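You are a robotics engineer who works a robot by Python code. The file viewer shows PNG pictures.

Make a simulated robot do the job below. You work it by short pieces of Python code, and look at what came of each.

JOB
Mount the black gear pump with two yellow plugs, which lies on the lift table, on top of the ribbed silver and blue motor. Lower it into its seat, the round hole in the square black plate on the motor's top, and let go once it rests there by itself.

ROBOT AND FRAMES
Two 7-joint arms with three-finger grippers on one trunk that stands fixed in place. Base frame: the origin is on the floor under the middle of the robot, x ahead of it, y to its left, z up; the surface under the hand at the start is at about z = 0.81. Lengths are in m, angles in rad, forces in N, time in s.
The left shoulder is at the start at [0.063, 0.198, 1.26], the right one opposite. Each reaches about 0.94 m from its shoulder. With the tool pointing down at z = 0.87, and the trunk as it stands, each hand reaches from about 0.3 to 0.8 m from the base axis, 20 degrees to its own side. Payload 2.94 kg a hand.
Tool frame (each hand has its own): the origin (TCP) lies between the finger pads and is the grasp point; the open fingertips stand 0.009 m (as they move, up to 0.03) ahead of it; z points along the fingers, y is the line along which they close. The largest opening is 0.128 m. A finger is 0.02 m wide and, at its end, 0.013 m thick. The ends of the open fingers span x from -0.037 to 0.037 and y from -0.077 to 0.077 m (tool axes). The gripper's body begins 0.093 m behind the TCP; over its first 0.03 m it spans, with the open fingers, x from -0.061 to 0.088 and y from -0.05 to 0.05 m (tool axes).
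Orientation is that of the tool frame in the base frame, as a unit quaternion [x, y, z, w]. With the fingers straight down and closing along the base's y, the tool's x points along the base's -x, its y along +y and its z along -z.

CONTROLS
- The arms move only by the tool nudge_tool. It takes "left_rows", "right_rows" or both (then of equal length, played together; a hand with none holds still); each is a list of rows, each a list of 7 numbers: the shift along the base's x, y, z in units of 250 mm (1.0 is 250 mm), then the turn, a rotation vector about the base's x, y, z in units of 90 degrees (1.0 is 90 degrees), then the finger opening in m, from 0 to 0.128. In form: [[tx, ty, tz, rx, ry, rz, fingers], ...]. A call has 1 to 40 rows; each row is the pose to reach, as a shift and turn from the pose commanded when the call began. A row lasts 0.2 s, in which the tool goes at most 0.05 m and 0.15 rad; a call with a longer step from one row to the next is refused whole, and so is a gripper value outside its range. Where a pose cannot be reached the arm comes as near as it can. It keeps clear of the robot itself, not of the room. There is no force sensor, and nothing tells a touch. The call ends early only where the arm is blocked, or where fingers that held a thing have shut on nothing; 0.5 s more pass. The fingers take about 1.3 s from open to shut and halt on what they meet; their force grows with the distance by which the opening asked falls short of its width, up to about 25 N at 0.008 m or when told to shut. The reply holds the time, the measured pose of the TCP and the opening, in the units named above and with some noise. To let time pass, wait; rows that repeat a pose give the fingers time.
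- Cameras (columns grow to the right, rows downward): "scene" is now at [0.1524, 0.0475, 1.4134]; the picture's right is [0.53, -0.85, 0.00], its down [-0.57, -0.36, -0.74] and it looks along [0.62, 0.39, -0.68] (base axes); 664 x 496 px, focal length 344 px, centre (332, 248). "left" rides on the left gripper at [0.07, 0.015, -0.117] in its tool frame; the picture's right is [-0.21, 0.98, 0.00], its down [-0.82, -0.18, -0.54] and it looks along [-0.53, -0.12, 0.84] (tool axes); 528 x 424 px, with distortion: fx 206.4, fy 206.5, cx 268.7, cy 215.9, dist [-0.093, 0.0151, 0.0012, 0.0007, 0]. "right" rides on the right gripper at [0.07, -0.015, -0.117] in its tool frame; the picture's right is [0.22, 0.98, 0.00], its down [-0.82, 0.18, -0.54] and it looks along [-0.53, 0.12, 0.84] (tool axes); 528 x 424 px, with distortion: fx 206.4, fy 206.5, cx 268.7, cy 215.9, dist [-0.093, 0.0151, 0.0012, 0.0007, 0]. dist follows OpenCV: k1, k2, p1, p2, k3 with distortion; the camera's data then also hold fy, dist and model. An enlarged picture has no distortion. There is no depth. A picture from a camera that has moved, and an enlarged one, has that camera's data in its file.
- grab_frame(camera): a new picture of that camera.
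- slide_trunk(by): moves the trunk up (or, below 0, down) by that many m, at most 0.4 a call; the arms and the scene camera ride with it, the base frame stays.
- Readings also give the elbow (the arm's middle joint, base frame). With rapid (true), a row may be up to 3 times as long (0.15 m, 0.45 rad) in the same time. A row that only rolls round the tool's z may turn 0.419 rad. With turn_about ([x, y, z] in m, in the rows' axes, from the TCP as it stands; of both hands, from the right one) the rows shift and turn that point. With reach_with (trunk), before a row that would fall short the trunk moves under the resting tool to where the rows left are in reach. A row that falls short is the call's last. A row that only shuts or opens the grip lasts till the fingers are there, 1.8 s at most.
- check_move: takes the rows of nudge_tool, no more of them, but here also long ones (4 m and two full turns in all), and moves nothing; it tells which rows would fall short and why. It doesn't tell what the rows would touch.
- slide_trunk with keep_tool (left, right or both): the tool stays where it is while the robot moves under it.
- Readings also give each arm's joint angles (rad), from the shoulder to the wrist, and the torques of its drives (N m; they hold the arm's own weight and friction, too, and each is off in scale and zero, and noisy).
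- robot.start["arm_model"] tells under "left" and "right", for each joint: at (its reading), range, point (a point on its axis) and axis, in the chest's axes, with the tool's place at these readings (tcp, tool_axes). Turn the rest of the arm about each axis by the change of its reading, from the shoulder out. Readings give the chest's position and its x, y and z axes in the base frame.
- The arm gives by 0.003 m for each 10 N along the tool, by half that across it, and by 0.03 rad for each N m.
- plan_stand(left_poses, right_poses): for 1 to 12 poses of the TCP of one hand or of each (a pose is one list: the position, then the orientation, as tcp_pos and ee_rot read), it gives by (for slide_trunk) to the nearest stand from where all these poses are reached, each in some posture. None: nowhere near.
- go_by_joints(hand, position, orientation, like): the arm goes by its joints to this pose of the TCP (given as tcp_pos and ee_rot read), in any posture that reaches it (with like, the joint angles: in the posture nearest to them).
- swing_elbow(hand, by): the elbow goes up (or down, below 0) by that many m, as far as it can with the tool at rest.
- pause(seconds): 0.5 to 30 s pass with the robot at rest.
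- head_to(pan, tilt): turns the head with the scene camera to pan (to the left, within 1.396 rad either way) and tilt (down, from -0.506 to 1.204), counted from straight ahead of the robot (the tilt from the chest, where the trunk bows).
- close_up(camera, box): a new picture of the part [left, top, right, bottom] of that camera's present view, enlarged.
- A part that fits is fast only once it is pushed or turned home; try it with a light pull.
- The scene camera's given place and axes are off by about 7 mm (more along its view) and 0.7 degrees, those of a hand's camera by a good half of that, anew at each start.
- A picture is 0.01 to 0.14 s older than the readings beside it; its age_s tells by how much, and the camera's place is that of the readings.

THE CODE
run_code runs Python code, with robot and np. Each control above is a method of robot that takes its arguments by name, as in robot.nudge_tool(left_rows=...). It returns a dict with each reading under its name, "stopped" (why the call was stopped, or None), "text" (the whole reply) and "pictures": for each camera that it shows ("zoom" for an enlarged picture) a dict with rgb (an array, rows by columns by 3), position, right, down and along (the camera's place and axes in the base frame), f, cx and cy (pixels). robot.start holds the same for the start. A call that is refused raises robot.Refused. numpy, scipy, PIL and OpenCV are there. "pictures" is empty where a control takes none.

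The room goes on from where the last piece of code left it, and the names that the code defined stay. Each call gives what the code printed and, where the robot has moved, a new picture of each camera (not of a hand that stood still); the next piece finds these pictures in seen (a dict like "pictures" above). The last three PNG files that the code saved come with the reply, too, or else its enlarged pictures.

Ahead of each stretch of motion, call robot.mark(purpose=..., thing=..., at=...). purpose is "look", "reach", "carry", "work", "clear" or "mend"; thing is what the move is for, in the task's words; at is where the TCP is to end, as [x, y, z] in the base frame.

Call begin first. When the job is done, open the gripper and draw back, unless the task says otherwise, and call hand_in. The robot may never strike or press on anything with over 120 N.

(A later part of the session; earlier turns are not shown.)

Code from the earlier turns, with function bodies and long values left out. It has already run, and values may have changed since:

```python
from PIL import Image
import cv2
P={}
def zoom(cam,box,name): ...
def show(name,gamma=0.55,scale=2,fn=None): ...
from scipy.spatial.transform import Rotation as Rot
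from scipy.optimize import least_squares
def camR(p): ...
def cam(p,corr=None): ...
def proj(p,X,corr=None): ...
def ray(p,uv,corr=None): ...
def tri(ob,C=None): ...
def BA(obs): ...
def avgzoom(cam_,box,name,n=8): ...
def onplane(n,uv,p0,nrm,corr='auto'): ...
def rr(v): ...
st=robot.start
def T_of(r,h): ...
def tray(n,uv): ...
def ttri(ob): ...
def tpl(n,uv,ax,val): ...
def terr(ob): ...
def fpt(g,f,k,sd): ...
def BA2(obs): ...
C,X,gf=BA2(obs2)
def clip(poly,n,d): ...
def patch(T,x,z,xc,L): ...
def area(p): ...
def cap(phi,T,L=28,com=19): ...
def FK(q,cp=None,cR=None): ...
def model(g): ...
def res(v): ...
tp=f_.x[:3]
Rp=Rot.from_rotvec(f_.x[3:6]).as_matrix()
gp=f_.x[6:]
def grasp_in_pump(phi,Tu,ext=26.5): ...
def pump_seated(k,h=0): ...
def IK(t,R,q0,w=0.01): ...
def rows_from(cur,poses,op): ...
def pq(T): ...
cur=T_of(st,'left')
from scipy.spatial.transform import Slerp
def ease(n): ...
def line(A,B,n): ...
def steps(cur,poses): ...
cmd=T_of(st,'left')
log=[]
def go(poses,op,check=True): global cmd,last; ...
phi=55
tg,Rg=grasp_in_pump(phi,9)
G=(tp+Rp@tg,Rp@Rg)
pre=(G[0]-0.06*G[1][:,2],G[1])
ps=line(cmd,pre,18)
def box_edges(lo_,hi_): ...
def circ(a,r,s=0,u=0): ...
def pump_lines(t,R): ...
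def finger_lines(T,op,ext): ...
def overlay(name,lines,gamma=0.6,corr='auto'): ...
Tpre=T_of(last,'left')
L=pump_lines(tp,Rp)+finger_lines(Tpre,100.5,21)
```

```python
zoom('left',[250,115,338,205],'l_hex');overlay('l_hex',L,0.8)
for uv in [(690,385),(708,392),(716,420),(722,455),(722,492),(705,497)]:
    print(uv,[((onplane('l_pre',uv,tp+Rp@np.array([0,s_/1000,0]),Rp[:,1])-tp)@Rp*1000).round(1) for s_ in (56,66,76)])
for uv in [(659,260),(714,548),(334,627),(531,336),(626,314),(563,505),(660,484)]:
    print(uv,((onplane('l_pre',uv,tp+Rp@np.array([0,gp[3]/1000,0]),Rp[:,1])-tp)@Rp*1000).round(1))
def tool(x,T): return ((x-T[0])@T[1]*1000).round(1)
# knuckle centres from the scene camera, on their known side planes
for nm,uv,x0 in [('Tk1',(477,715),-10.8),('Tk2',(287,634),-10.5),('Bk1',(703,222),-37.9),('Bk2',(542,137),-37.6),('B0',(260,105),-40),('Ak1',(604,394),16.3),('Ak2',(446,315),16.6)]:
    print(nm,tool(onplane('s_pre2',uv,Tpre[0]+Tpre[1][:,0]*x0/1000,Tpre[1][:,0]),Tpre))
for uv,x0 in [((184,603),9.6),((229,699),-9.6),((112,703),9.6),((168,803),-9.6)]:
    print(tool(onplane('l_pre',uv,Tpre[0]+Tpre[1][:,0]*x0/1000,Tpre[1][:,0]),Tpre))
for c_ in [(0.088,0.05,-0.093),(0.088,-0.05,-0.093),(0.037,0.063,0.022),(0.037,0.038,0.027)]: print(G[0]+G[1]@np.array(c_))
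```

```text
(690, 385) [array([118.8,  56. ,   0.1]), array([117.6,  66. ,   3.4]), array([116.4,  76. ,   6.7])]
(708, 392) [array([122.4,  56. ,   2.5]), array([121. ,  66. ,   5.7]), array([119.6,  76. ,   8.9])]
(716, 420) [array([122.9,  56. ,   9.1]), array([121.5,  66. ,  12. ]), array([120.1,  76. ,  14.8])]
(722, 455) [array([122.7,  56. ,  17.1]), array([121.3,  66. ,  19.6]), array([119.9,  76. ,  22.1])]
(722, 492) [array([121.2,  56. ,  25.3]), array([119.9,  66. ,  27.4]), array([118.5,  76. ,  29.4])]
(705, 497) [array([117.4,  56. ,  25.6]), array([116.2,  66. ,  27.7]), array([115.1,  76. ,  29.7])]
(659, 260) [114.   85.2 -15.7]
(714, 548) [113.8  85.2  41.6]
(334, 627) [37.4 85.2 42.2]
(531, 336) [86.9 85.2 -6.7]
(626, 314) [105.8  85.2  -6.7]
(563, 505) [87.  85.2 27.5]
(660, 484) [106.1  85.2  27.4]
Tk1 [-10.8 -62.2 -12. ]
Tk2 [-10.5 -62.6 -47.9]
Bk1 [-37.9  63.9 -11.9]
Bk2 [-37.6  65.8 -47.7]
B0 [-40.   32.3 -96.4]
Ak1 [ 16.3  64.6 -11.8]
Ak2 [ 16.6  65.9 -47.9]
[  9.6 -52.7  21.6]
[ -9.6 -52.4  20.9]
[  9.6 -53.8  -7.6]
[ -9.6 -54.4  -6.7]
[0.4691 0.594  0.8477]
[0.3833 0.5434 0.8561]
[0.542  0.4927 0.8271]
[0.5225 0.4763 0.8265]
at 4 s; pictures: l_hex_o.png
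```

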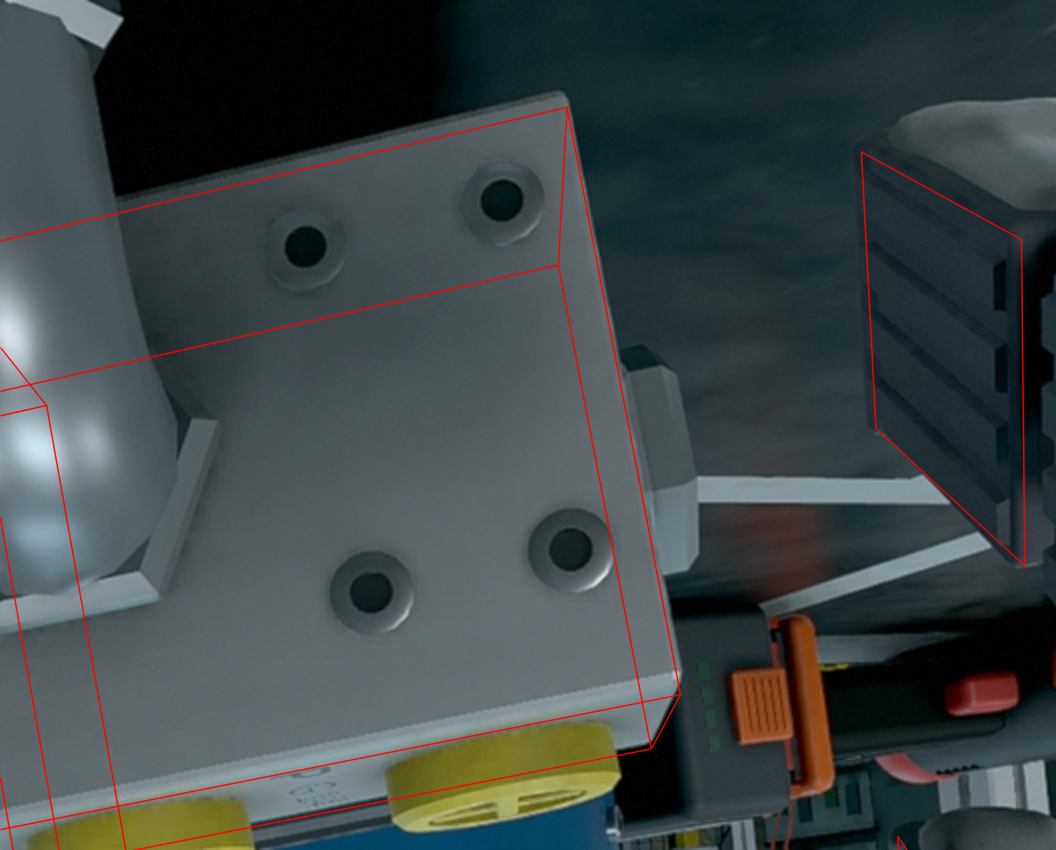

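```python
tg,Rg=grasp_in_pump(phi,10,ext=27.3);G=(tp+Rp@tg,Rp@Rg)
robot.mark(purpose='reach',thing='black gear pump',at=[float(v) for v in G[0]])
ps=line(cmd,G,6);print(steps(cmd,ps))
r=go(ps+[G],[0.100]*6+[0.0])
Tg=T_of(last,'left')
zoom('left',[150,60,400,300],'l_g');zoom('scene',[200,215,340,320],'s_g')
L=pump_lines(tp,Rp)+finger_lines(Tg,last['left_opening']*1000,28)
overlay('l_g',L);overlay('s_g',L)
```

```text
(np.float64(0.014115146270285274), 1.415262216750919e-16)
time: 7.0
left_tcp_pos: [0.4907, 0.4624, 0.8767]
left_ee_rot: [0.417, 0.773, -0.268, 0.396]
left_opening: 0.077
left_joint angles: [0.354, 0.827, 0.469, 1.218, 1.717, -1.583, -1.433]
left_joint torques: [9.53, 17.57, 7.43, 7.1, 1.21, 0.18, 0.13]
left_elbow: [0.1083, 0.4683, 1.0138]
right_tcp_pos: [0.4878, 0.0075, 1.4099]
right_ee_rot: [0.001, 1.0, -0.001, 0.0]
right_opening: 0.1279
right_joint angles: [2.585, 0.885, -1.4, 1.393, -0.922, 1.894, -1.958]
right_joint torques: [19.72, 5.92, 8.42, -5.2, 0.07, -0.11, 0.06]
right_elbow: [0.348, -0.2716, 1.5276]
left joints allow a turn about the tool's z of: [1.571, -4.538]
trunk travel left (down, up): [-0.473, 0.074]
chest position: [0.0347, -0.0002, 1.2676]
chest axes: [[0.9307, 0.0, -0.3658], [0.0, 1.0, 0.0], [0.3658, 0.0, 0.9307]]
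head pan, tilt: [0.56, 0.745]
stopped None err mm [-0.9  0.5  0. ] deg [0.09 0.1  0.15]
at 7 s; pictures: scene, left, l_g_o.png, s_g_o.png
```

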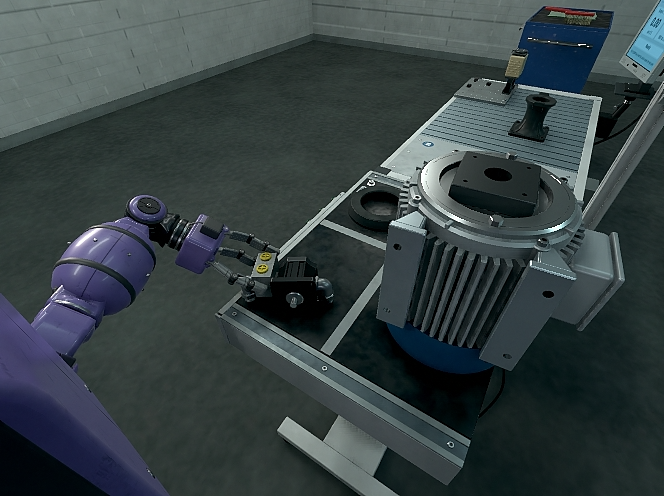

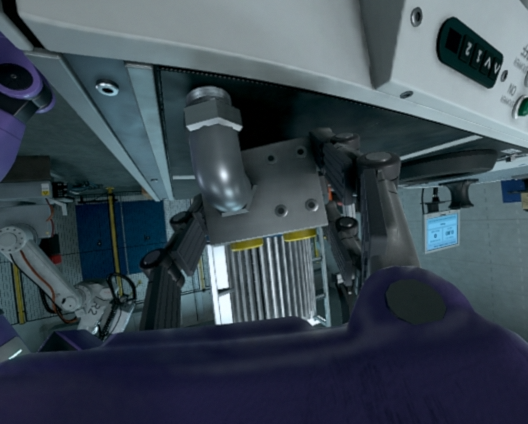

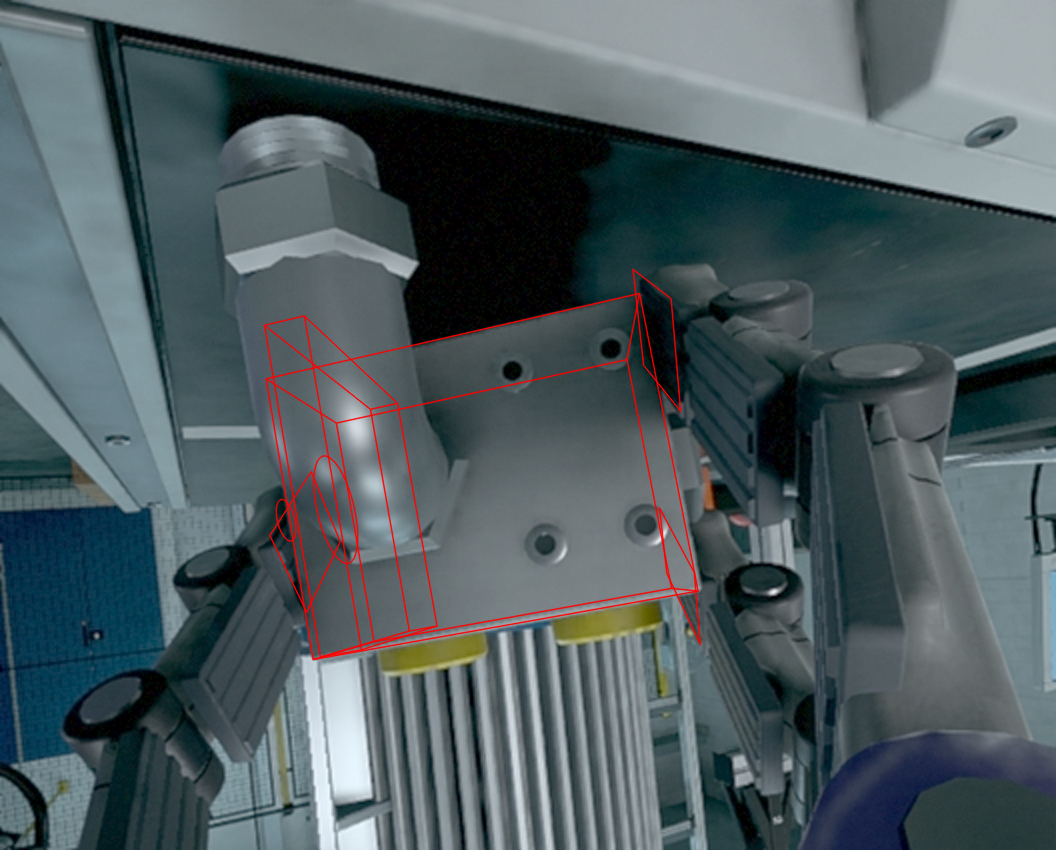

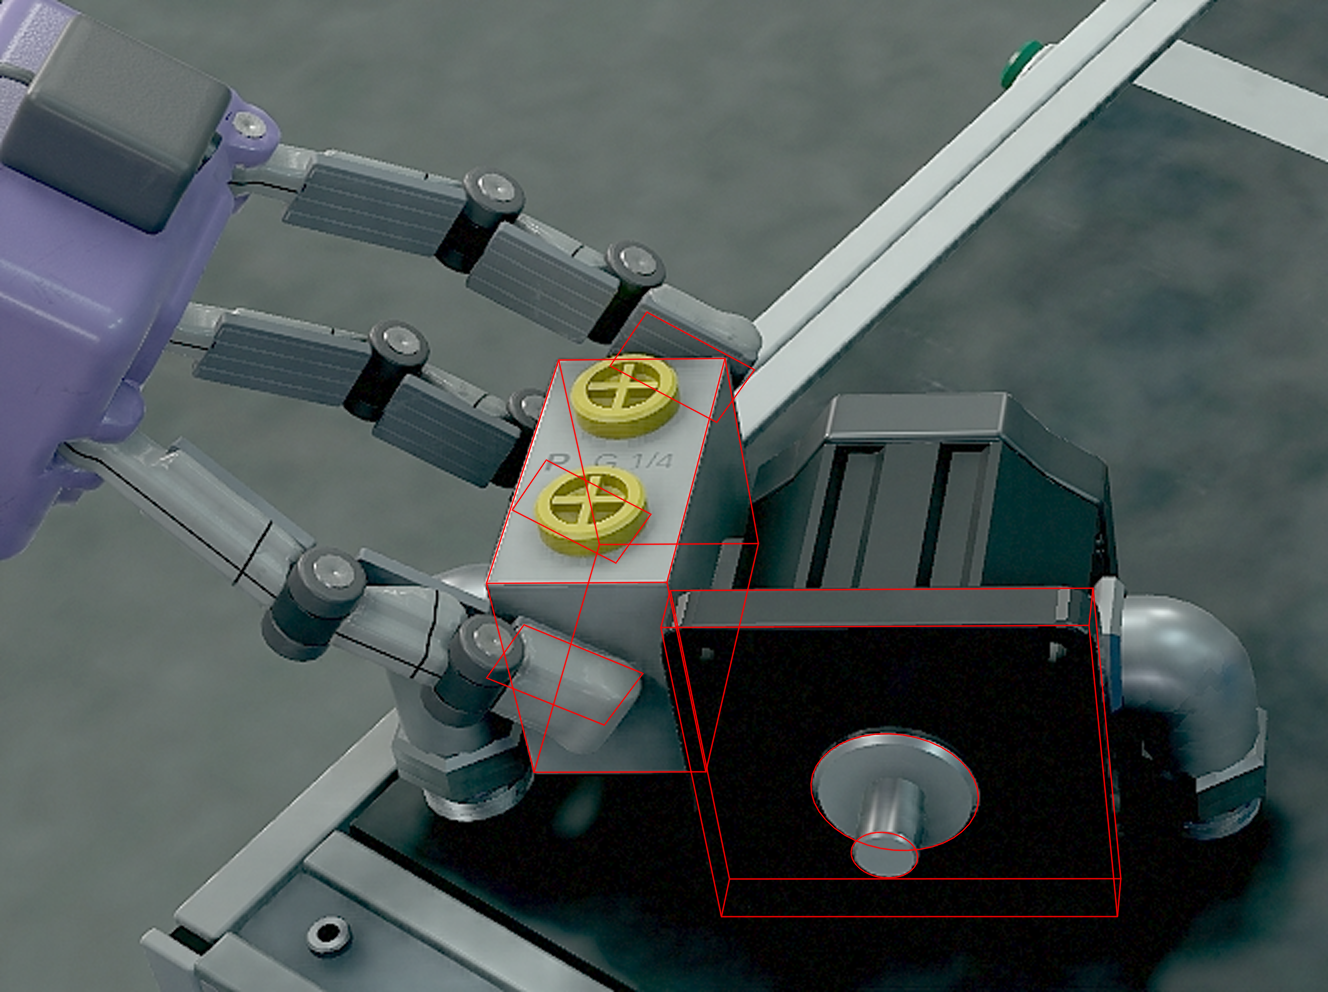

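```python
g_=robot.grab_frame(camera='left');print(g_.keys())
tau0=np.array(last['left_joint torques'])
t,R=pump_seated(1);F=(t+R@tg,R@Rg)
robot.mark(purpose='carry',thing='black gear pump',at=[float(v) for v in F[0]])
ps=line(cmd,(cmd[0]+[0,0,0.025],cmd[1]),4)
r=go(ps,0.0)
T1=T_of(last,'left');print(np.array(last['left_joint torques'])-tau0)
def inv(T): return (-T[1].T@T[0],T[1].T)
def mul(A,B): return (A[0]+A[1]@B[0],A[1]@B[1])
H=mul(inv(Tg),(tp,Rp))
zoom('left',[150,60,400,300],'l_1');zoom('scene',[200,205,340,310],'s_1')
L=pump_lines(*mul(T1,H))+finger_lines(T1,last['left_opening']*1000,28)
overlay('l_1',L);overlay('s_1',L)
```

```text
dict_keys(['stopped', 'text', 'taken', 'pictures'])
time: 9.6
left_tcp_pos: [0.4931, 0.4634, 0.898]
left_ee_rot: [0.419, 0.773, -0.269, 0.393]
left_opening: 0.083
left_joint angles: [0.351, 0.85, 0.483, 1.257, 1.731, -1.6, -1.386]
left_joint torques: [15.29, 20.39, 10.73, 9.94, 4.2, 0.58, 0.12]
left_elbow: [0.1073, 0.4739, 1.021]
right_tcp_pos: [0.4903, 0.0095, 1.4104]
right_ee_rot: [0.001, 1.0, -0.001, 0.0]
right_opening: 0.1279
right_joint angles: [2.585, 0.885, -1.4, 1.393, -0.922, 1.894, -1.958]
right_joint torques: [20.32, 5.26, 9.31, -4.98, 0.0, -0.21, 0.05]
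right_elbow: [0.348, -0.2716, 1.5276]
left joints allow a turn about the tool's z of: [1.571, -4.712]
trunk travel left (down, up): [-0.473, 0.074]
chest position: [0.0364, 0.0013, 1.2678]
chest axes: [[0.9305, -0.0003, -0.3663], [0.0, 1.0, -0.0009], [0.3663, 0.0008, 0.9305]]
head pan, tilt: [0.56, 0.745]
stopped None err mm [ 1.5  1.5 -3.7] deg [ 0.24  0.35 -0.16]
[ 5.76  2.82  3.3   2.84  2.99  0.4  -0.01]
at 10 s; pictures: scene, left, l_1_o.png, s_1_o.png
```

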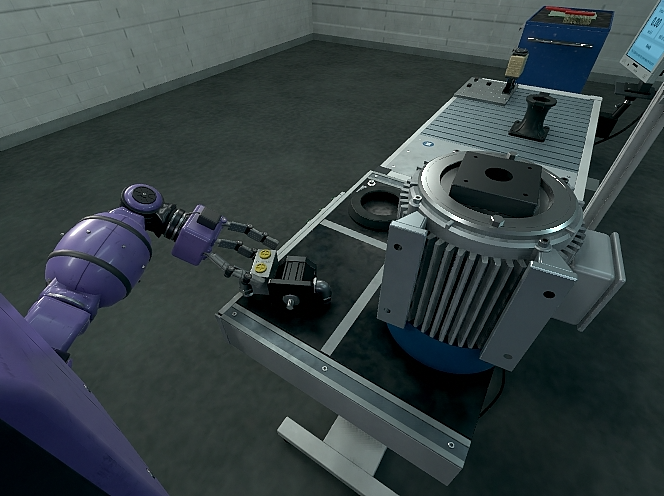

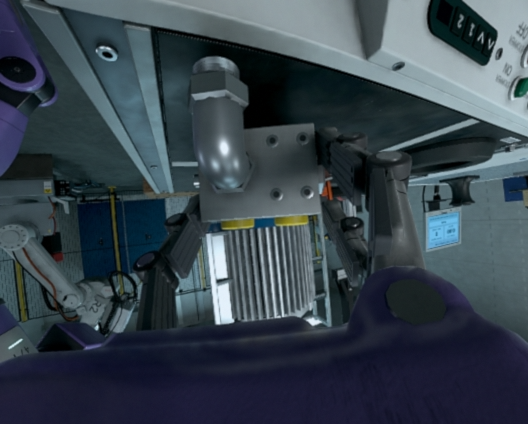

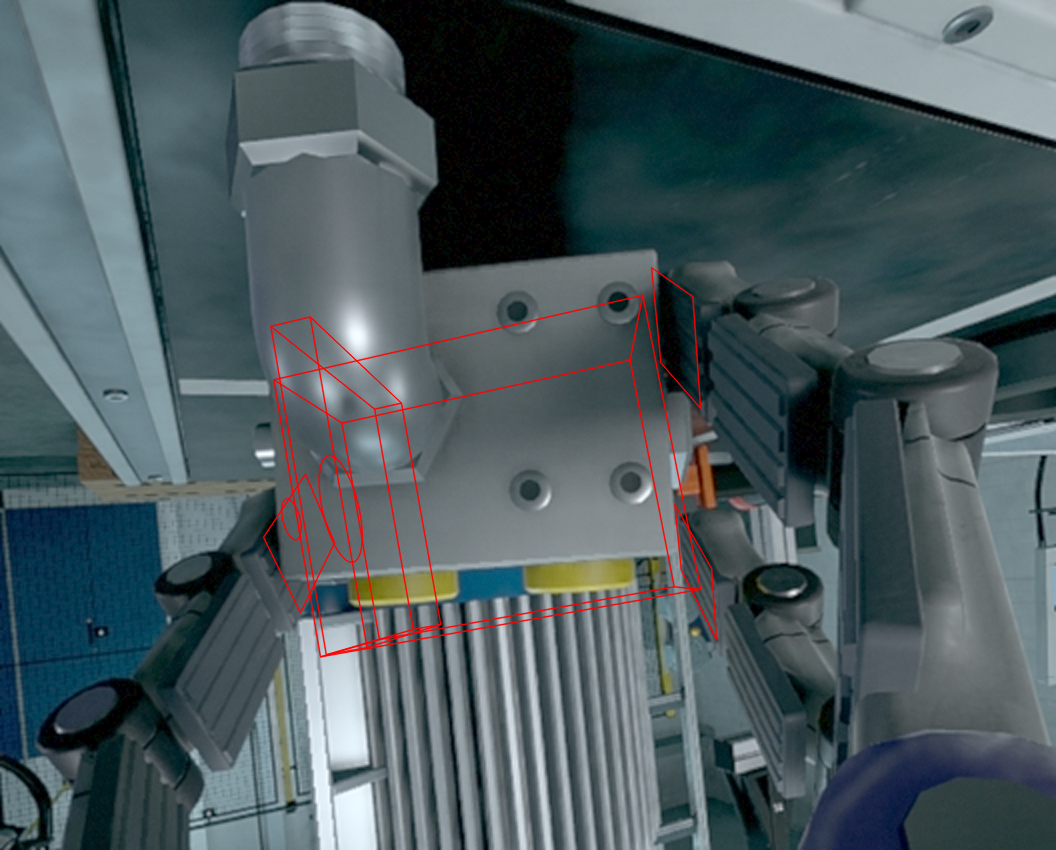

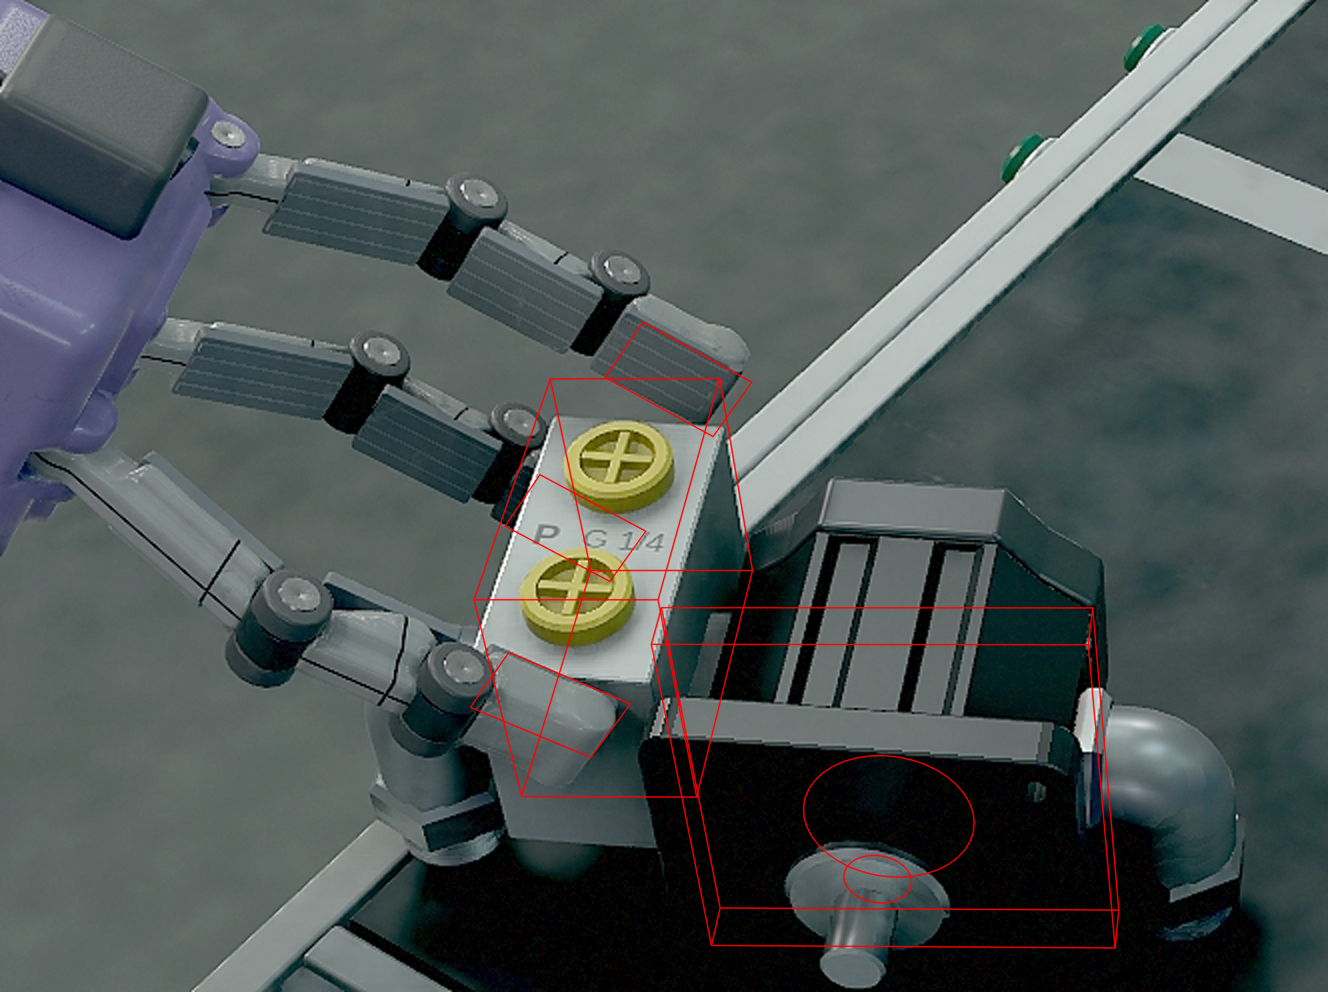

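```python
def Jac(r):
    q=np.array(r['left_joint angles']);cp=np.array(r['chest position']);cR=np.array(r['chest axes']).T
    p,R,_=FK(q,cp,cR);J=np.zeros((6,7))
    for i in range(7):
        d=np.zeros(7);d[i]=1e-5;p2,R2,_=FK(q+d,cp,cR);J[:3,i]=(p2-p)/1e-5;J[3:,i]=Rot.from_matrix(R2@np.linalg.inv(R)).as_rotvec()/1e-5
    return J
J=Jac(last);print(J)
dt=np.array(last['left_joint torques'])-tau0
print('Fz only',dt/J[2], J[2]@dt/(J[2]@J[2]))
W=np.diag(1/np.array([.6,.6,.6,.6,.1,.1,.08]))
print(np.linalg.lstsq(W@J.T,W@dt,rcond=None)[0]);print(np.linalg.lstsq(W@J[:3].T,W@dt,rcond=None)[0]);print(np.linalg.lstsq(W@J[[2,3,4]].T,W@dt,rcond=None)[0])
MP={k:np.array(v) for k,v in model(gp).items()}
MP.update({'sc1':np.array([86.9,85.2,-5.4]),'sc2':np.array([105.8,85.2,-5.4]),'sc3':np.array([87,85.2,28.8]),'sc4':np.array([106,85.2,28.8]),'b_fob':np.array([113.6,85.2,-14.2])})
def fitpump(ob,T0):
    def res(v):
        R=Rot.from_rotvec(v[3:]).as_matrix()@T0[1];r=[]
        for im,d in ob.items():
            for n,uv in d.items(): r+=list(proj(P[im],T0[0]+v[:3]+R@MP[n]/1000,C[im[0]])[0]-np.array(uv)/2)
        return r
    f=least_squares(res,np.zeros(6),x_scale=.001);print('rms px',np.std(f.fun).round(2))
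    return (T0[0]+f.x[:3],Rot.from_rotvec(f.x[3:]).as_matrix()@T0[1])
P1=fitpump({'s_1':{'tip':(853,966),'plug_n':(576,586),'plug_f':(619,458),'b_fo':(556,417),'b_fi':(724,426),'b_ni':(648,682),'cov_bl':(832,479),'cov_br':(1005,488),'spig':(866,908),'b_nob':(508,836)},
 'l_1':{'sc1':(517,312),'sc2':(618,304),'sc3':(530,490),'sc4':(630,483),'b_fob':(655,249),'b_fo':(677,553),'b_no':(288,579)}},(tp,Rp))
print(P1,np.degrees(Rot.from_matrix(Rp.T@P1[1]).as_rotvec()))
for p_ in [(23,39,-44.7),(33,39,-44.7),(23,-39,-44.7),(103,20,-40.7),(60,-62,-48),(60,108,-38)]: print(p_,(tp+Rp@np.array(p_)/1000)[2],(P1[0]+P1[1]@np.array(p_)/1000)[2])
```

```text
[[ 0.4387  0.0468  0.0872  0.0725  0.0418  0.2159  0.    ]
 [-0.1595  0.3424  0.2738 -0.2106 -0.1239  0.0989 -0.    ]
 [ 0.3829  0.306   0.3042  0.2423  0.1988  0.0163  0.    ]
 [-0.1082  0.9941 -0.0493  0.376  -0.8953  0.1757 -0.3828]
 [-0.9556 -0.1017 -0.7353 -0.6407 -0.4374 -0.5208  0.7456]
 [-0.2741 -0.0382  0.676  -0.6694 -0.0843  0.8354  0.5454]]
Fz only [  15.0436    9.2151   10.8485   11.7227   15.0405   24.5936 -694.4625] 12.431459941477847
[ 3.3639  0.2968 10.6811 -0.7796 -0.0474 -0.5008]
[ 2.0415 -2.699  12.6287]
[11.6905 -0.5812 -0.3812]
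rms px 0.99
(array([0.4623, 0.356 , 0.8561]), array([[ 0.8889, -0.4577, -0.0206],
       [ 0.4569,  0.8888, -0.0356],
       [ 0.0346,  0.0222,  0.9992]])) [ 3.4821 -6.7417 -3.3761]
(23, 39, -44.7) 0.8126478692213088 0.8130596732826156
(33, 39, -44.7) 0.8118141999902755 0.8134061299185835
(23, -39, -44.7) 0.8155384295466338 0.8113256055802303
(103, 20, -40.7) 0.8106659446898347 0.8194055346909722
(60, -62, -48) 0.8100199603667639 0.8087989646997068
(60, 108, -38) 0.813678317366973 0.8225698665944288
at 10 s; pictures: none, as the robot has not moved
```

```python
def inpump(x,Pp): return ((np.atleast_2d(x)-Pp[0])@Pp[1]*1000).round(1)
for nm,T_,Pp,op,ext in (('grip',Tg,(tp,Rp),77,28),('now',T1,P1,83,26.5)):
    print(nm)
    for f,l in zip('TAB',finger_lines(T_,op,ext)): print(f,inpump(l[:4],Pp).tolist())
for im,T_,ks in (('s_g',Tg,[('Tk1',(492,645),-10.8),('Tk2',(332,573),-10.5),('Bk1',(638,262),-37.9),('Bk2',(495,188),-37.6),('B0',(250,125),-40),('Ak2',(400,340),16.6)]),
  ('s_1',T1,[('Tk1',(461,665),-10.8),('Tk2',(299,595),-10.5),('Bk1',(622,270),-37.9),('Bk2',(479,194),-37.6),('B0',(229,133),-40),('Ak1',(518,424),16.3),('Ak2',(381,352),16.6)])):
    print(im,[(nm,tool(onplane(im,uv,T_[0]+T_[1][:,0]*x0/1000,T_[1][:,0]),T_).tolist()) for nm,uv,x0 in ks])
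zoom('left',[285,115,375,240],'l_c1');zoom('left',[160,170,250,250],'l_c2');zoom('right',[360,115,460,195],'r_c')
show('l_c1',0.6);show('l_c2',0.6);show('r_c',0.6)
```

```text
grip
T [[36.8, 55.4, 17.4], [36.8, 66.5, 1.7], [35.2, 89.4, 17.8], [35.3, 78.3, 33.5]]
A [[113.8, 71.2, -4.7], [113.7, 82.2, -20.4], [115.2, 105.1, -4.3], [115.2, 94.1, 11.4]]
B [[113.9, 40.1, 39.5], [113.8, 51.2, 23.8], [115.3, 74.1, 39.9], [115.3, 63.0, 55.6]]
now
T [[37.5, 52.6, 36.6], [35.0, 62.6, 20.5], [34.0, 86.3, 35.4], [36.6, 76.3, 51.6]]
A [[116.2, 71.1, 3.8], [113.7, 81.2, -12.4], [115.7, 105.1, 2.2], [118.2, 95.0, 18.4]]
B [[123.3, 42.8, 49.2], [120.8, 52.9, 33.0], [122.8, 76.7, 47.6], [125.3, 66.6, 63.8]]
s_g [('Tk1', [-10.8, -50.5, -5.5]), ('Tk2', [-10.5, -50.2, -41.8]), ('Bk1', [-37.9, 53.4, -5.6]), ('Bk2', [-37.6, 54.7, -42.0]), ('B0', [-40.0, 33.1, -96.3]), ('Ak2', [16.6, 55.2, -42.0])]
s_1 [('Tk1', [-10.8, -53.5, -8.9]), ('Tk2', [-10.5, -54.6, -44.2]), ('Bk1', [-37.9, 55.0, -8.4]), ('Bk2', [-37.6, 56.1, -44.2]), ('B0', [-40.0, 31.6, -97.6]), ('Ak1', [16.3, 54.6, -8.9]), ('Ak2', [16.6, 56.3, -44.4])]
at 10 s; pictures: l_c1.png, l_c2.png, r_c.png
```

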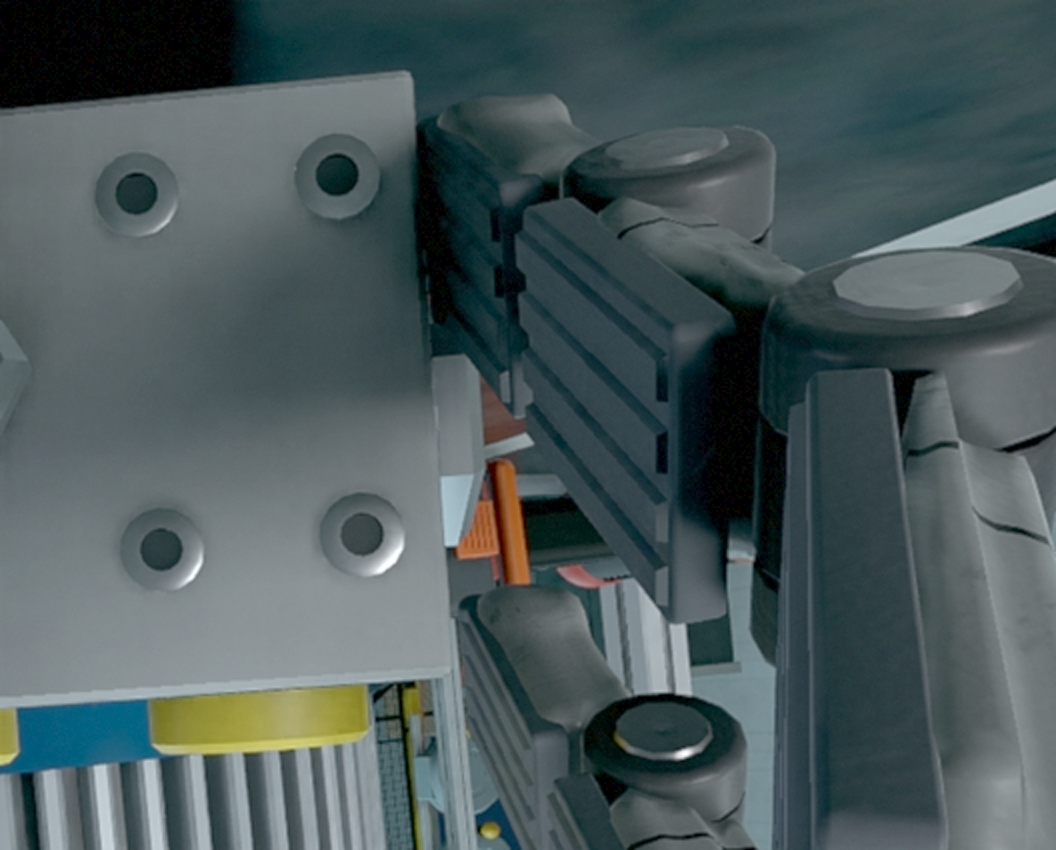

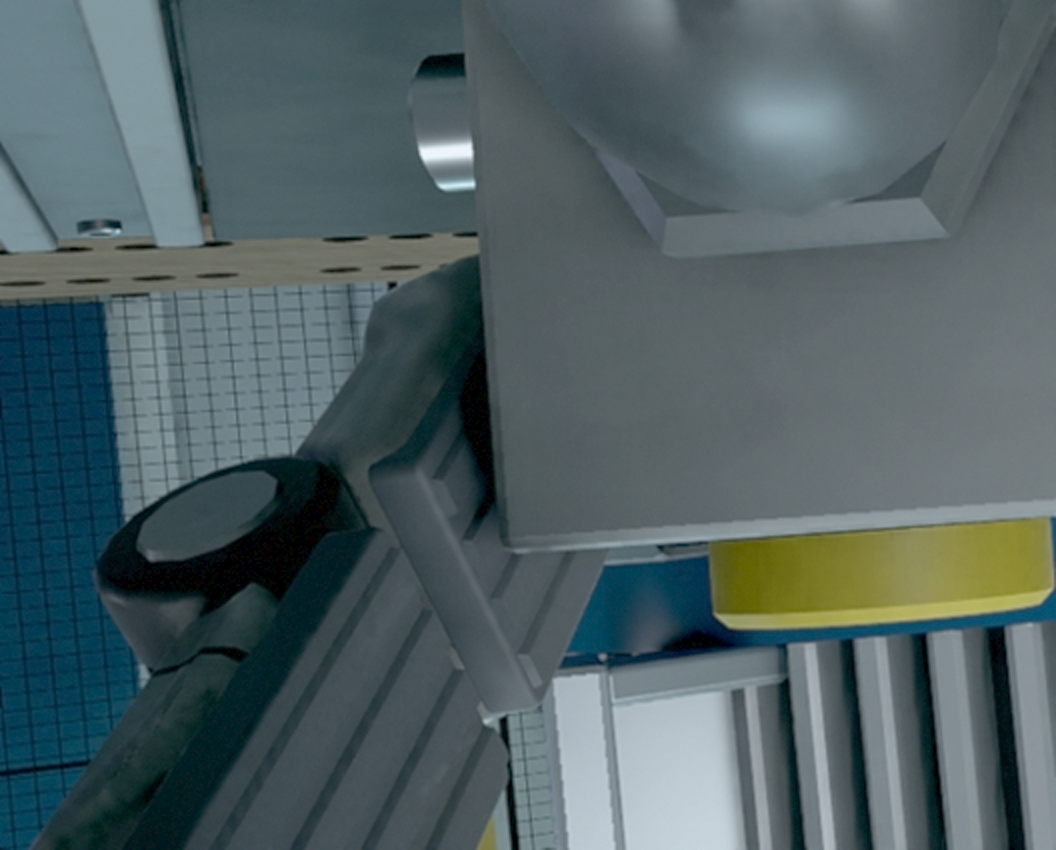

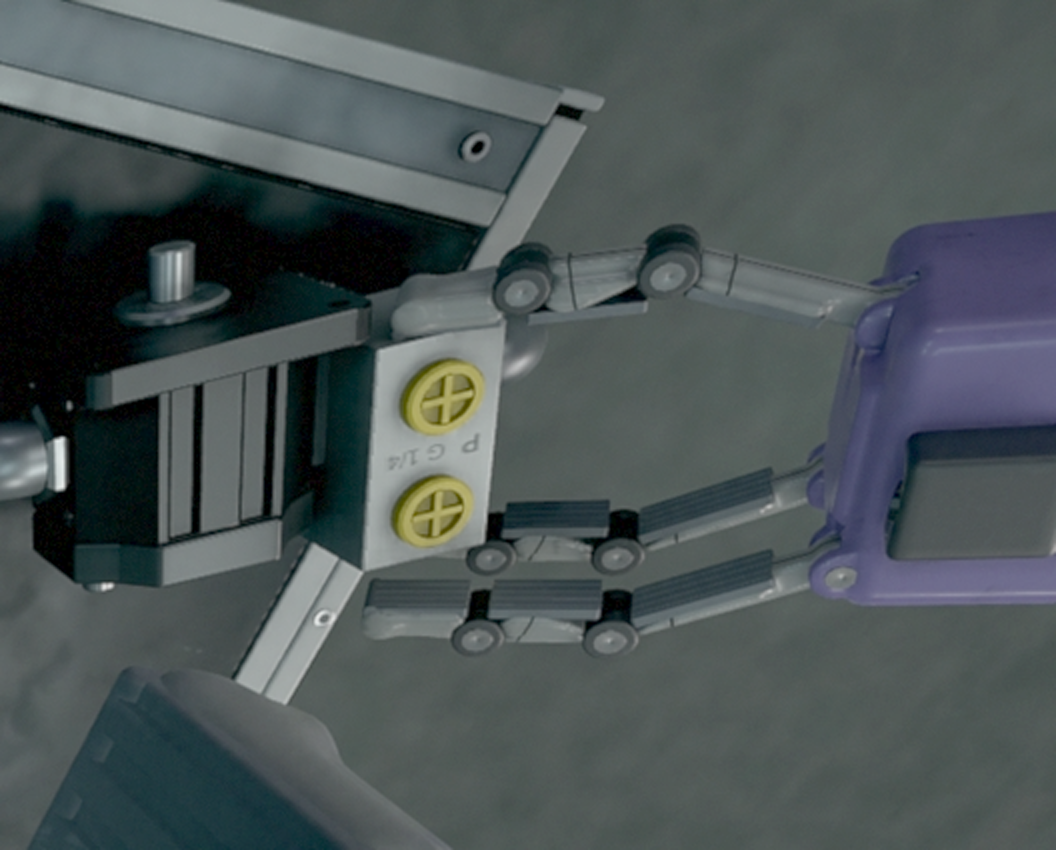

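```python
def sample(n):
    rs=[robot.pause(seconds=0.5) for i in range(n)]
    for r in rs: print(r['time'],r['left_tcp_pos'],r['left_ee_rot'],r['left_opening'],r['left_joint torques'])
    return np.mean([r['left_joint torques'] for r in rs],0),rs[-1]
tau1,r_=sample(4);print(tau1-tau0,(tau1-tau0)/J[2])
zoom('left',[150,60,400,300],'l_1b');overlay('l_1b',pump_lines(*P1))
```

```text
10.1 [0.4933, 0.4633, 0.8982] [0.419, 0.773, -0.269, 0.393] 0.083 [14.79, 19.64, 10.89, 9.68, 4.32, 0.48, 0.08]
10.6 [0.4933, 0.4634, 0.8982] [0.419, 0.773, -0.269, 0.393] 0.083 [14.94, 19.58, 11.05, 9.52, 4.27, 0.48, 0.06]
11.1 [0.4932, 0.4634, 0.8981] [0.419, 0.773, -0.269, 0.394] 0.083 [14.95, 19.76, 10.91, 9.55, 4.26, 0.49, 0.1]
11.7 [0.4932, 0.4634, 0.8981] [0.419, 0.773, -0.269, 0.394] 0.083 [14.98, 19.66, 10.88, 9.55, 4.28, 0.45, 0.09]
[ 5.385   2.09    3.5025  2.475   3.0725  0.295  -0.0475] [   14.0642     6.8296    11.5142    10.2161    15.4555    18.1378 -3298.6968]
at 12 s; pictures: scene, l_1b_o.png
```

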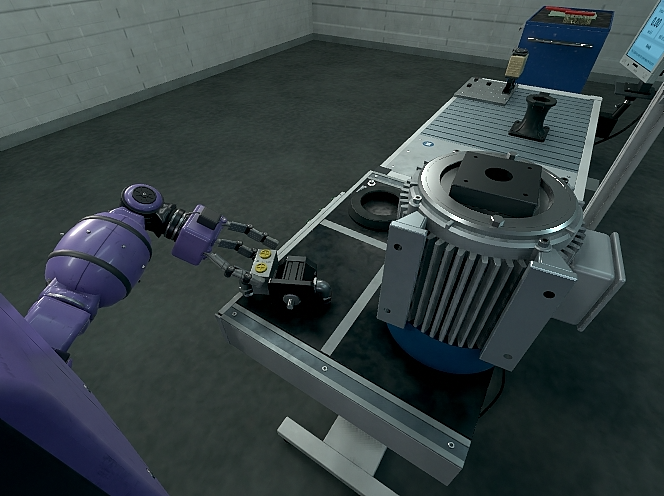

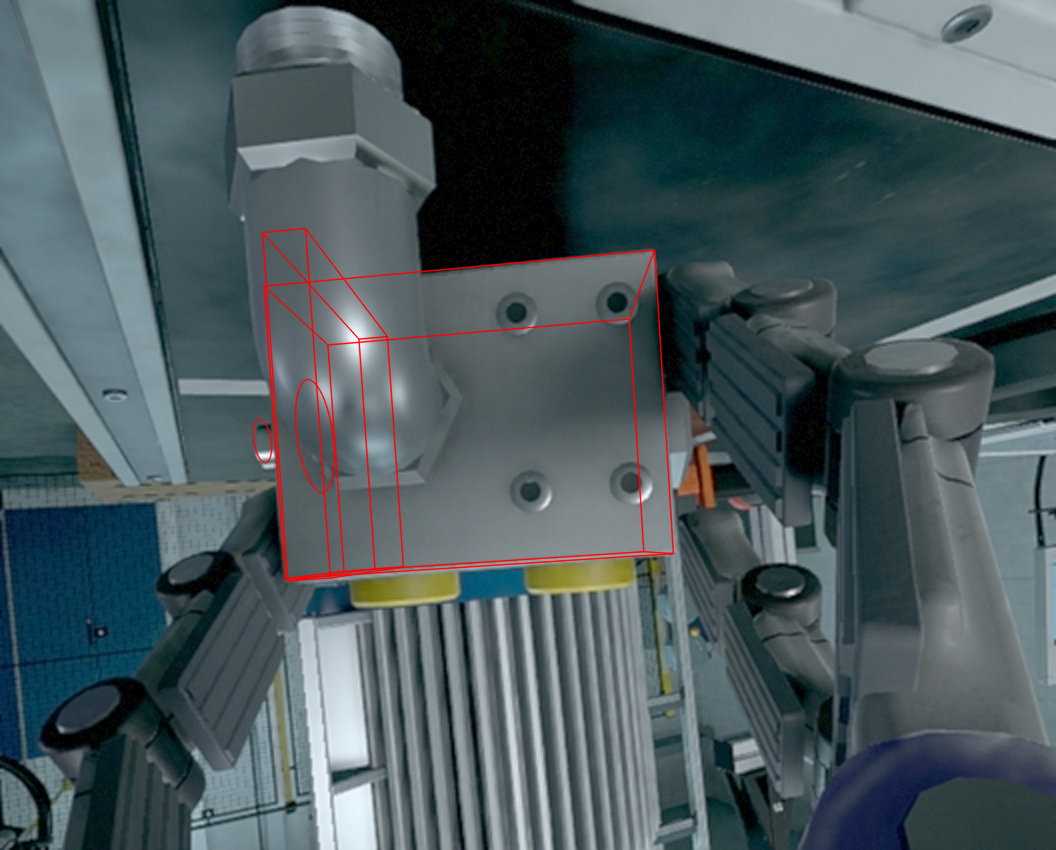

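```python
tgt=(G[0]+[0,0,0.012],G[1])
robot.mark(purpose='mend',thing='black gear pump',at=[float(v) for v in tgt[0]])
r=go(line(cmd,tgt,4),0.0)
T2=T_of(last,'left');dt=np.array(last['left_joint torques'])-tau0;print(dt,dt/J[2])
zoom('left',[150,60,400,300],'l_2');zoom('scene',[200,205,340,310],'s_2')
L=pump_lines(*mul(T2,mul(inv(T1),P1)))
overlay('l_2',L);overlay('s_2',L)
```

```text
time: 13.0
left_tcp_pos: [0.4915, 0.4649, 0.8893]
left_ee_rot: [0.418, 0.773, -0.268, 0.396]
left_opening: 0.0786
left_joint angles: [0.351, 0.841, 0.48, 1.239, 1.724, -1.592, -1.41]
left_joint torques: [12.31, 17.15, 7.29, 8.44, 2.65, -0.16, 0.12]
left_elbow: [0.1066, 0.4694, 1.0221]
right_tcp_pos: [0.4901, 0.0091, 1.41]
right_ee_rot: [0.001, 1.0, -0.001, 0.0]
right_opening: 0.1279
right_joint angles: [2.583, 0.885, -1.4, 1.395, -0.922, 1.894, -1.958]
right_joint torques: [19.8, 5.71, 8.23, -5.7, -0.06, -0.1, 0.08]
right_elbow: [0.348, -0.2716, 1.5276]
left joints allow a turn about the tool's z of: [1.571, -4.538]
trunk travel left (down, up): [-0.473, 0.074]
chest position: [0.0359, 0.001, 1.2678]
chest axes: [[0.9307, -0.0002, -0.3659], [0.0, 1.0, -0.0006], [0.3659, 0.0006, 0.9307]]
head pan, tilt: [0.56, 0.745]
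stopped None err mm [-0.1  3.   0.6] deg [0.14 0.07 0.06]
[ 2.78 -0.42 -0.14  1.34  1.44 -0.34 -0.01] [   7.2606   -1.3725   -0.4602    5.5311    7.2436  -20.9046 -694.4625]
at 13 s; pictures: scene, left, l_2_o.png, s_2_o.png
```

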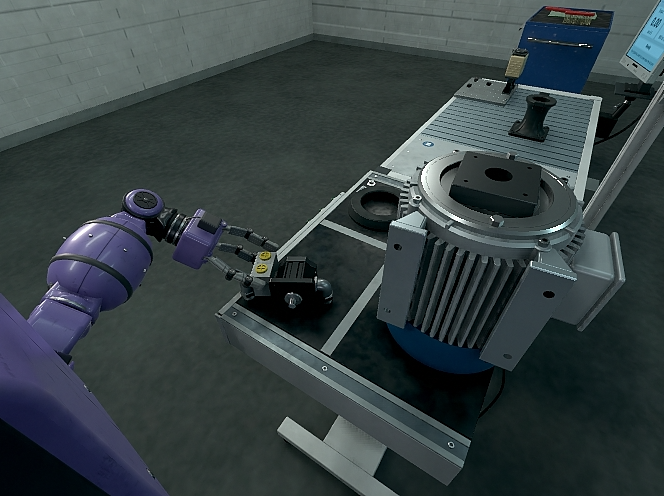

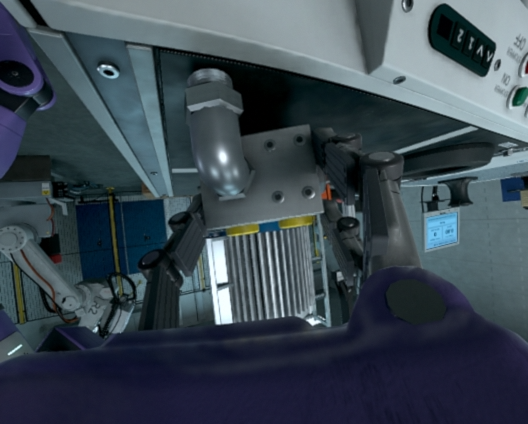

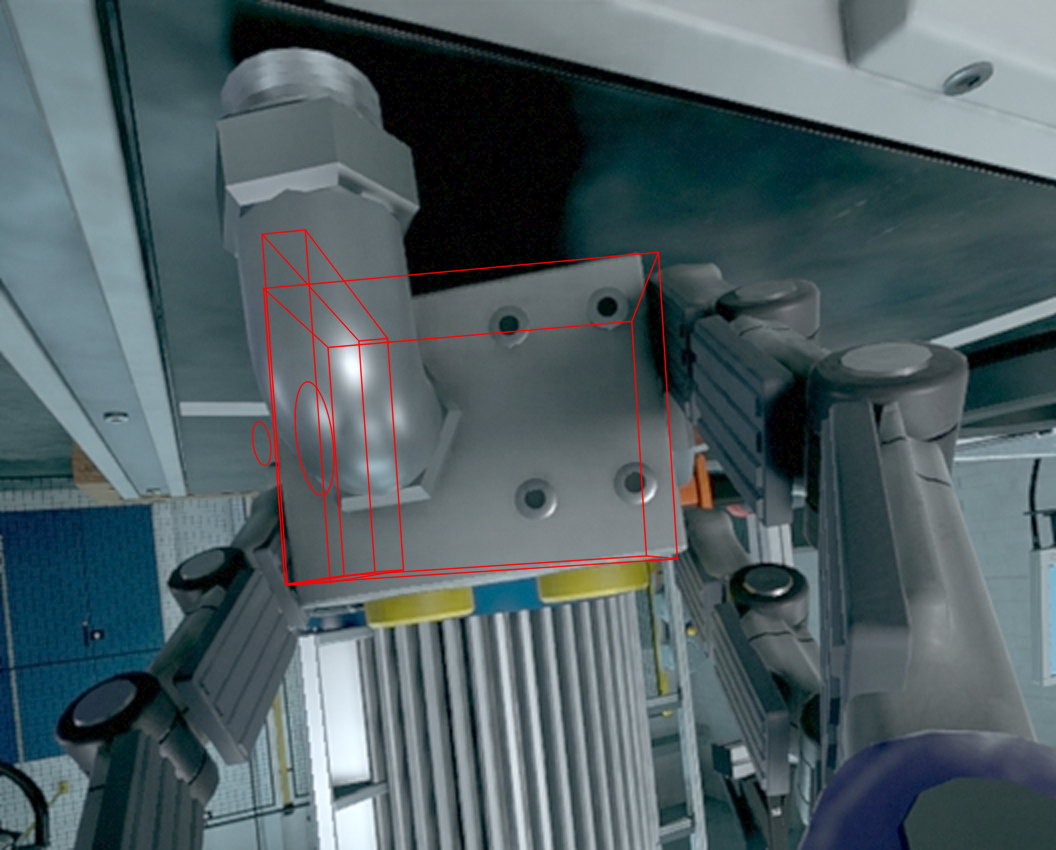

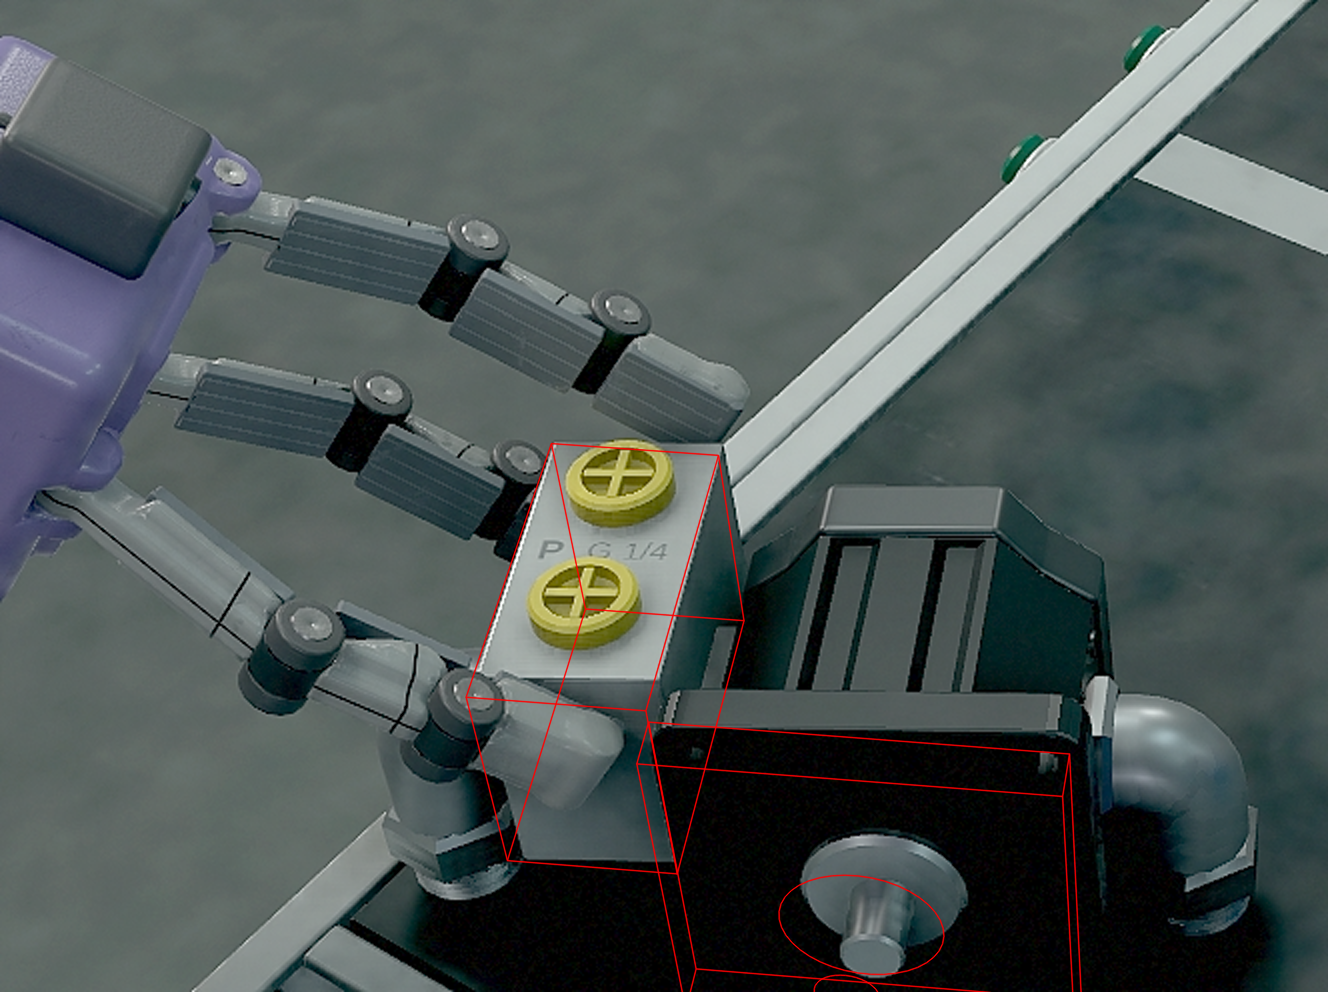

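```python
P2=fitpump({'s_2':{'tip':(872,953),'plug_n':(583,593),'plug_f':(620,473),'b_fo':(553,444),'b_fi':(723,445),'b_ni':(659,678),'cov_bl':(833,486),'cov_br':(1003,488),'spig':(884,894),'b_nob':(513,858)},
 'l_2':{'sc1':(509,325),'sc2':(608,307),'sc3':(535,498),'sc4':(636,483),'b_fob':(639,253),'b_fo':(688,550),'b_no':(299,603)}},(tp,Rp))
print(P2,np.degrees(Rot.from_matrix(Rp.T@P2[1]).as_rotvec()))
for p_ in [(23,39,-44.7),(33,39,-44.7),(23,-39,-44.7),(103,20,-40.7),(60,-62,-48),(60,108,-38)]: print(p_,(tp+Rp@np.array(p_)/1000)[2].round(4),(P2[0]+P2[1]@np.array(p_)/1000)[2].round(4))
for f,l in zip('TAB',finger_lines(T2,78.6,27.6)): print(f,inpump(l[:4],P2).tolist())
def force(r,base):
    J=Jac(r);dt=np.array(r['left_joint torques'])-base;W=np.diag(1/np.array([.6,.6,.6,.6,.15,.15,.1]))
    f=np.linalg.lstsq(W@J[:3].T,W@dt,rcond=None)[0];return f,dt-J[:3].T@f
print(force(log[-2],tau0),force(last,tau0))
tgt=(G[0]+[0,0,0.004],G[1])
robot.mark(purpose='mend',thing='black gear pump',at=[float(v) for v in tgt[0]])
r=go(line(cmd,tgt,4),0.0)
T3=T_of(last,'left');print(force(last,tau0))
zoom('left',[150,60,400,300],'l_3');zoom('scene',[200,205,340,310],'s_3')
L=pump_lines(*P2)
overlay('l_3',L);overlay('s_3',L)
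```

```text
rms px 1.11
(array([0.4657, 0.353 , 0.8584]), array([[ 0.8667, -0.4977,  0.0342],
       [ 0.4967,  0.8673,  0.0337],
       [-0.0464, -0.0123,  0.9988]])) [ 1.473  -2.1027 -0.7611]
(23, 39, -44.7) 0.8126 0.8122
(33, 39, -44.7) 0.8118 0.8117
(23, -39, -44.7) 0.8155 0.8132
(103, 20, -40.7) 0.8107 0.8127
(60, -62, -48) 0.81 0.8084
(60, 108, -38) 0.8137 0.8163
T [[37.3, 55.0, 29.7], [36.6, 65.6, 13.7], [35.3, 88.9, 29.3], [36.1, 78.3, 45.2]]
A [[114.8, 71.1, 4.3], [114.1, 81.7, -11.6], [115.8, 105.0, 3.8], [116.6, 94.4, 19.8]]
B [[116.9, 41.1, 49.2], [116.2, 51.8, 33.3], [117.9, 75.1, 48.7], [118.7, 64.5, 64.7]]
(array([ 1.9412, -2.5774, 12.4657]), array([-0.2757, -0.2031,  0.0445, -0.8635,  0.1115,  0.0332, -0.0102])) (array([ 0.5736, -4.8142,  3.9963]), array([ 0.223 ,  0.0164, -0.0667, -0.6829,  0.0319, -0.0186, -0.0101]))
time: 14.2
left_tcp_pos: [0.4924, 0.4644, 0.8841]
left_ee_rot: [0.416, 0.773, -0.267, 0.397]
left_opening: 0.077
left_joint angles: [0.356, 0.838, 0.476, 1.223, 1.723, -1.59, -1.421]
left_joint torques: [8.77, 14.98, 4.79, 6.7, 0.87, 0.06, -0.12]
left_elbow: [0.1086, 0.467, 1.019]
right_tcp_pos: [0.4885, 0.0081, 1.4101]
right_ee_rot: [0.001, 1.0, -0.001, 0.0]
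right_opening: 0.1279
right_joint angles: [2.583, 0.885, -1.4, 1.395, -0.922, 1.892, -1.958]
right_joint torques: [19.9, 5.46, 8.56, -5.87, 0.0, -0.1, 0.03]
right_elbow: [0.348, -0.2716, 1.5276]
left joints allow a turn about the tool's z of: [1.571, -4.538]
trunk travel left (down, up): [-0.473, 0.074]
chest position: [0.0345, 0.0008, 1.2685]
chest axes: [[0.9309, 0.0, -0.3652], [0.0, 1.0, -0.0001], [0.3652, 0.0001, 0.9309]]
head pan, tilt: [0.56, 0.745]
stopped None err mm [0.8 2.5 3.4] deg [ 0.09 -0.    0.32]
(array([ 1.4239, -3.8856, -4.6472]), array([-0.2495,  0.1696, -0.3031, -0.1623,  0.053 ,  0.0305, -0.25  ]))
at 14 s; pictures: scene, left, l_3_o.png, s_3_o.png
```

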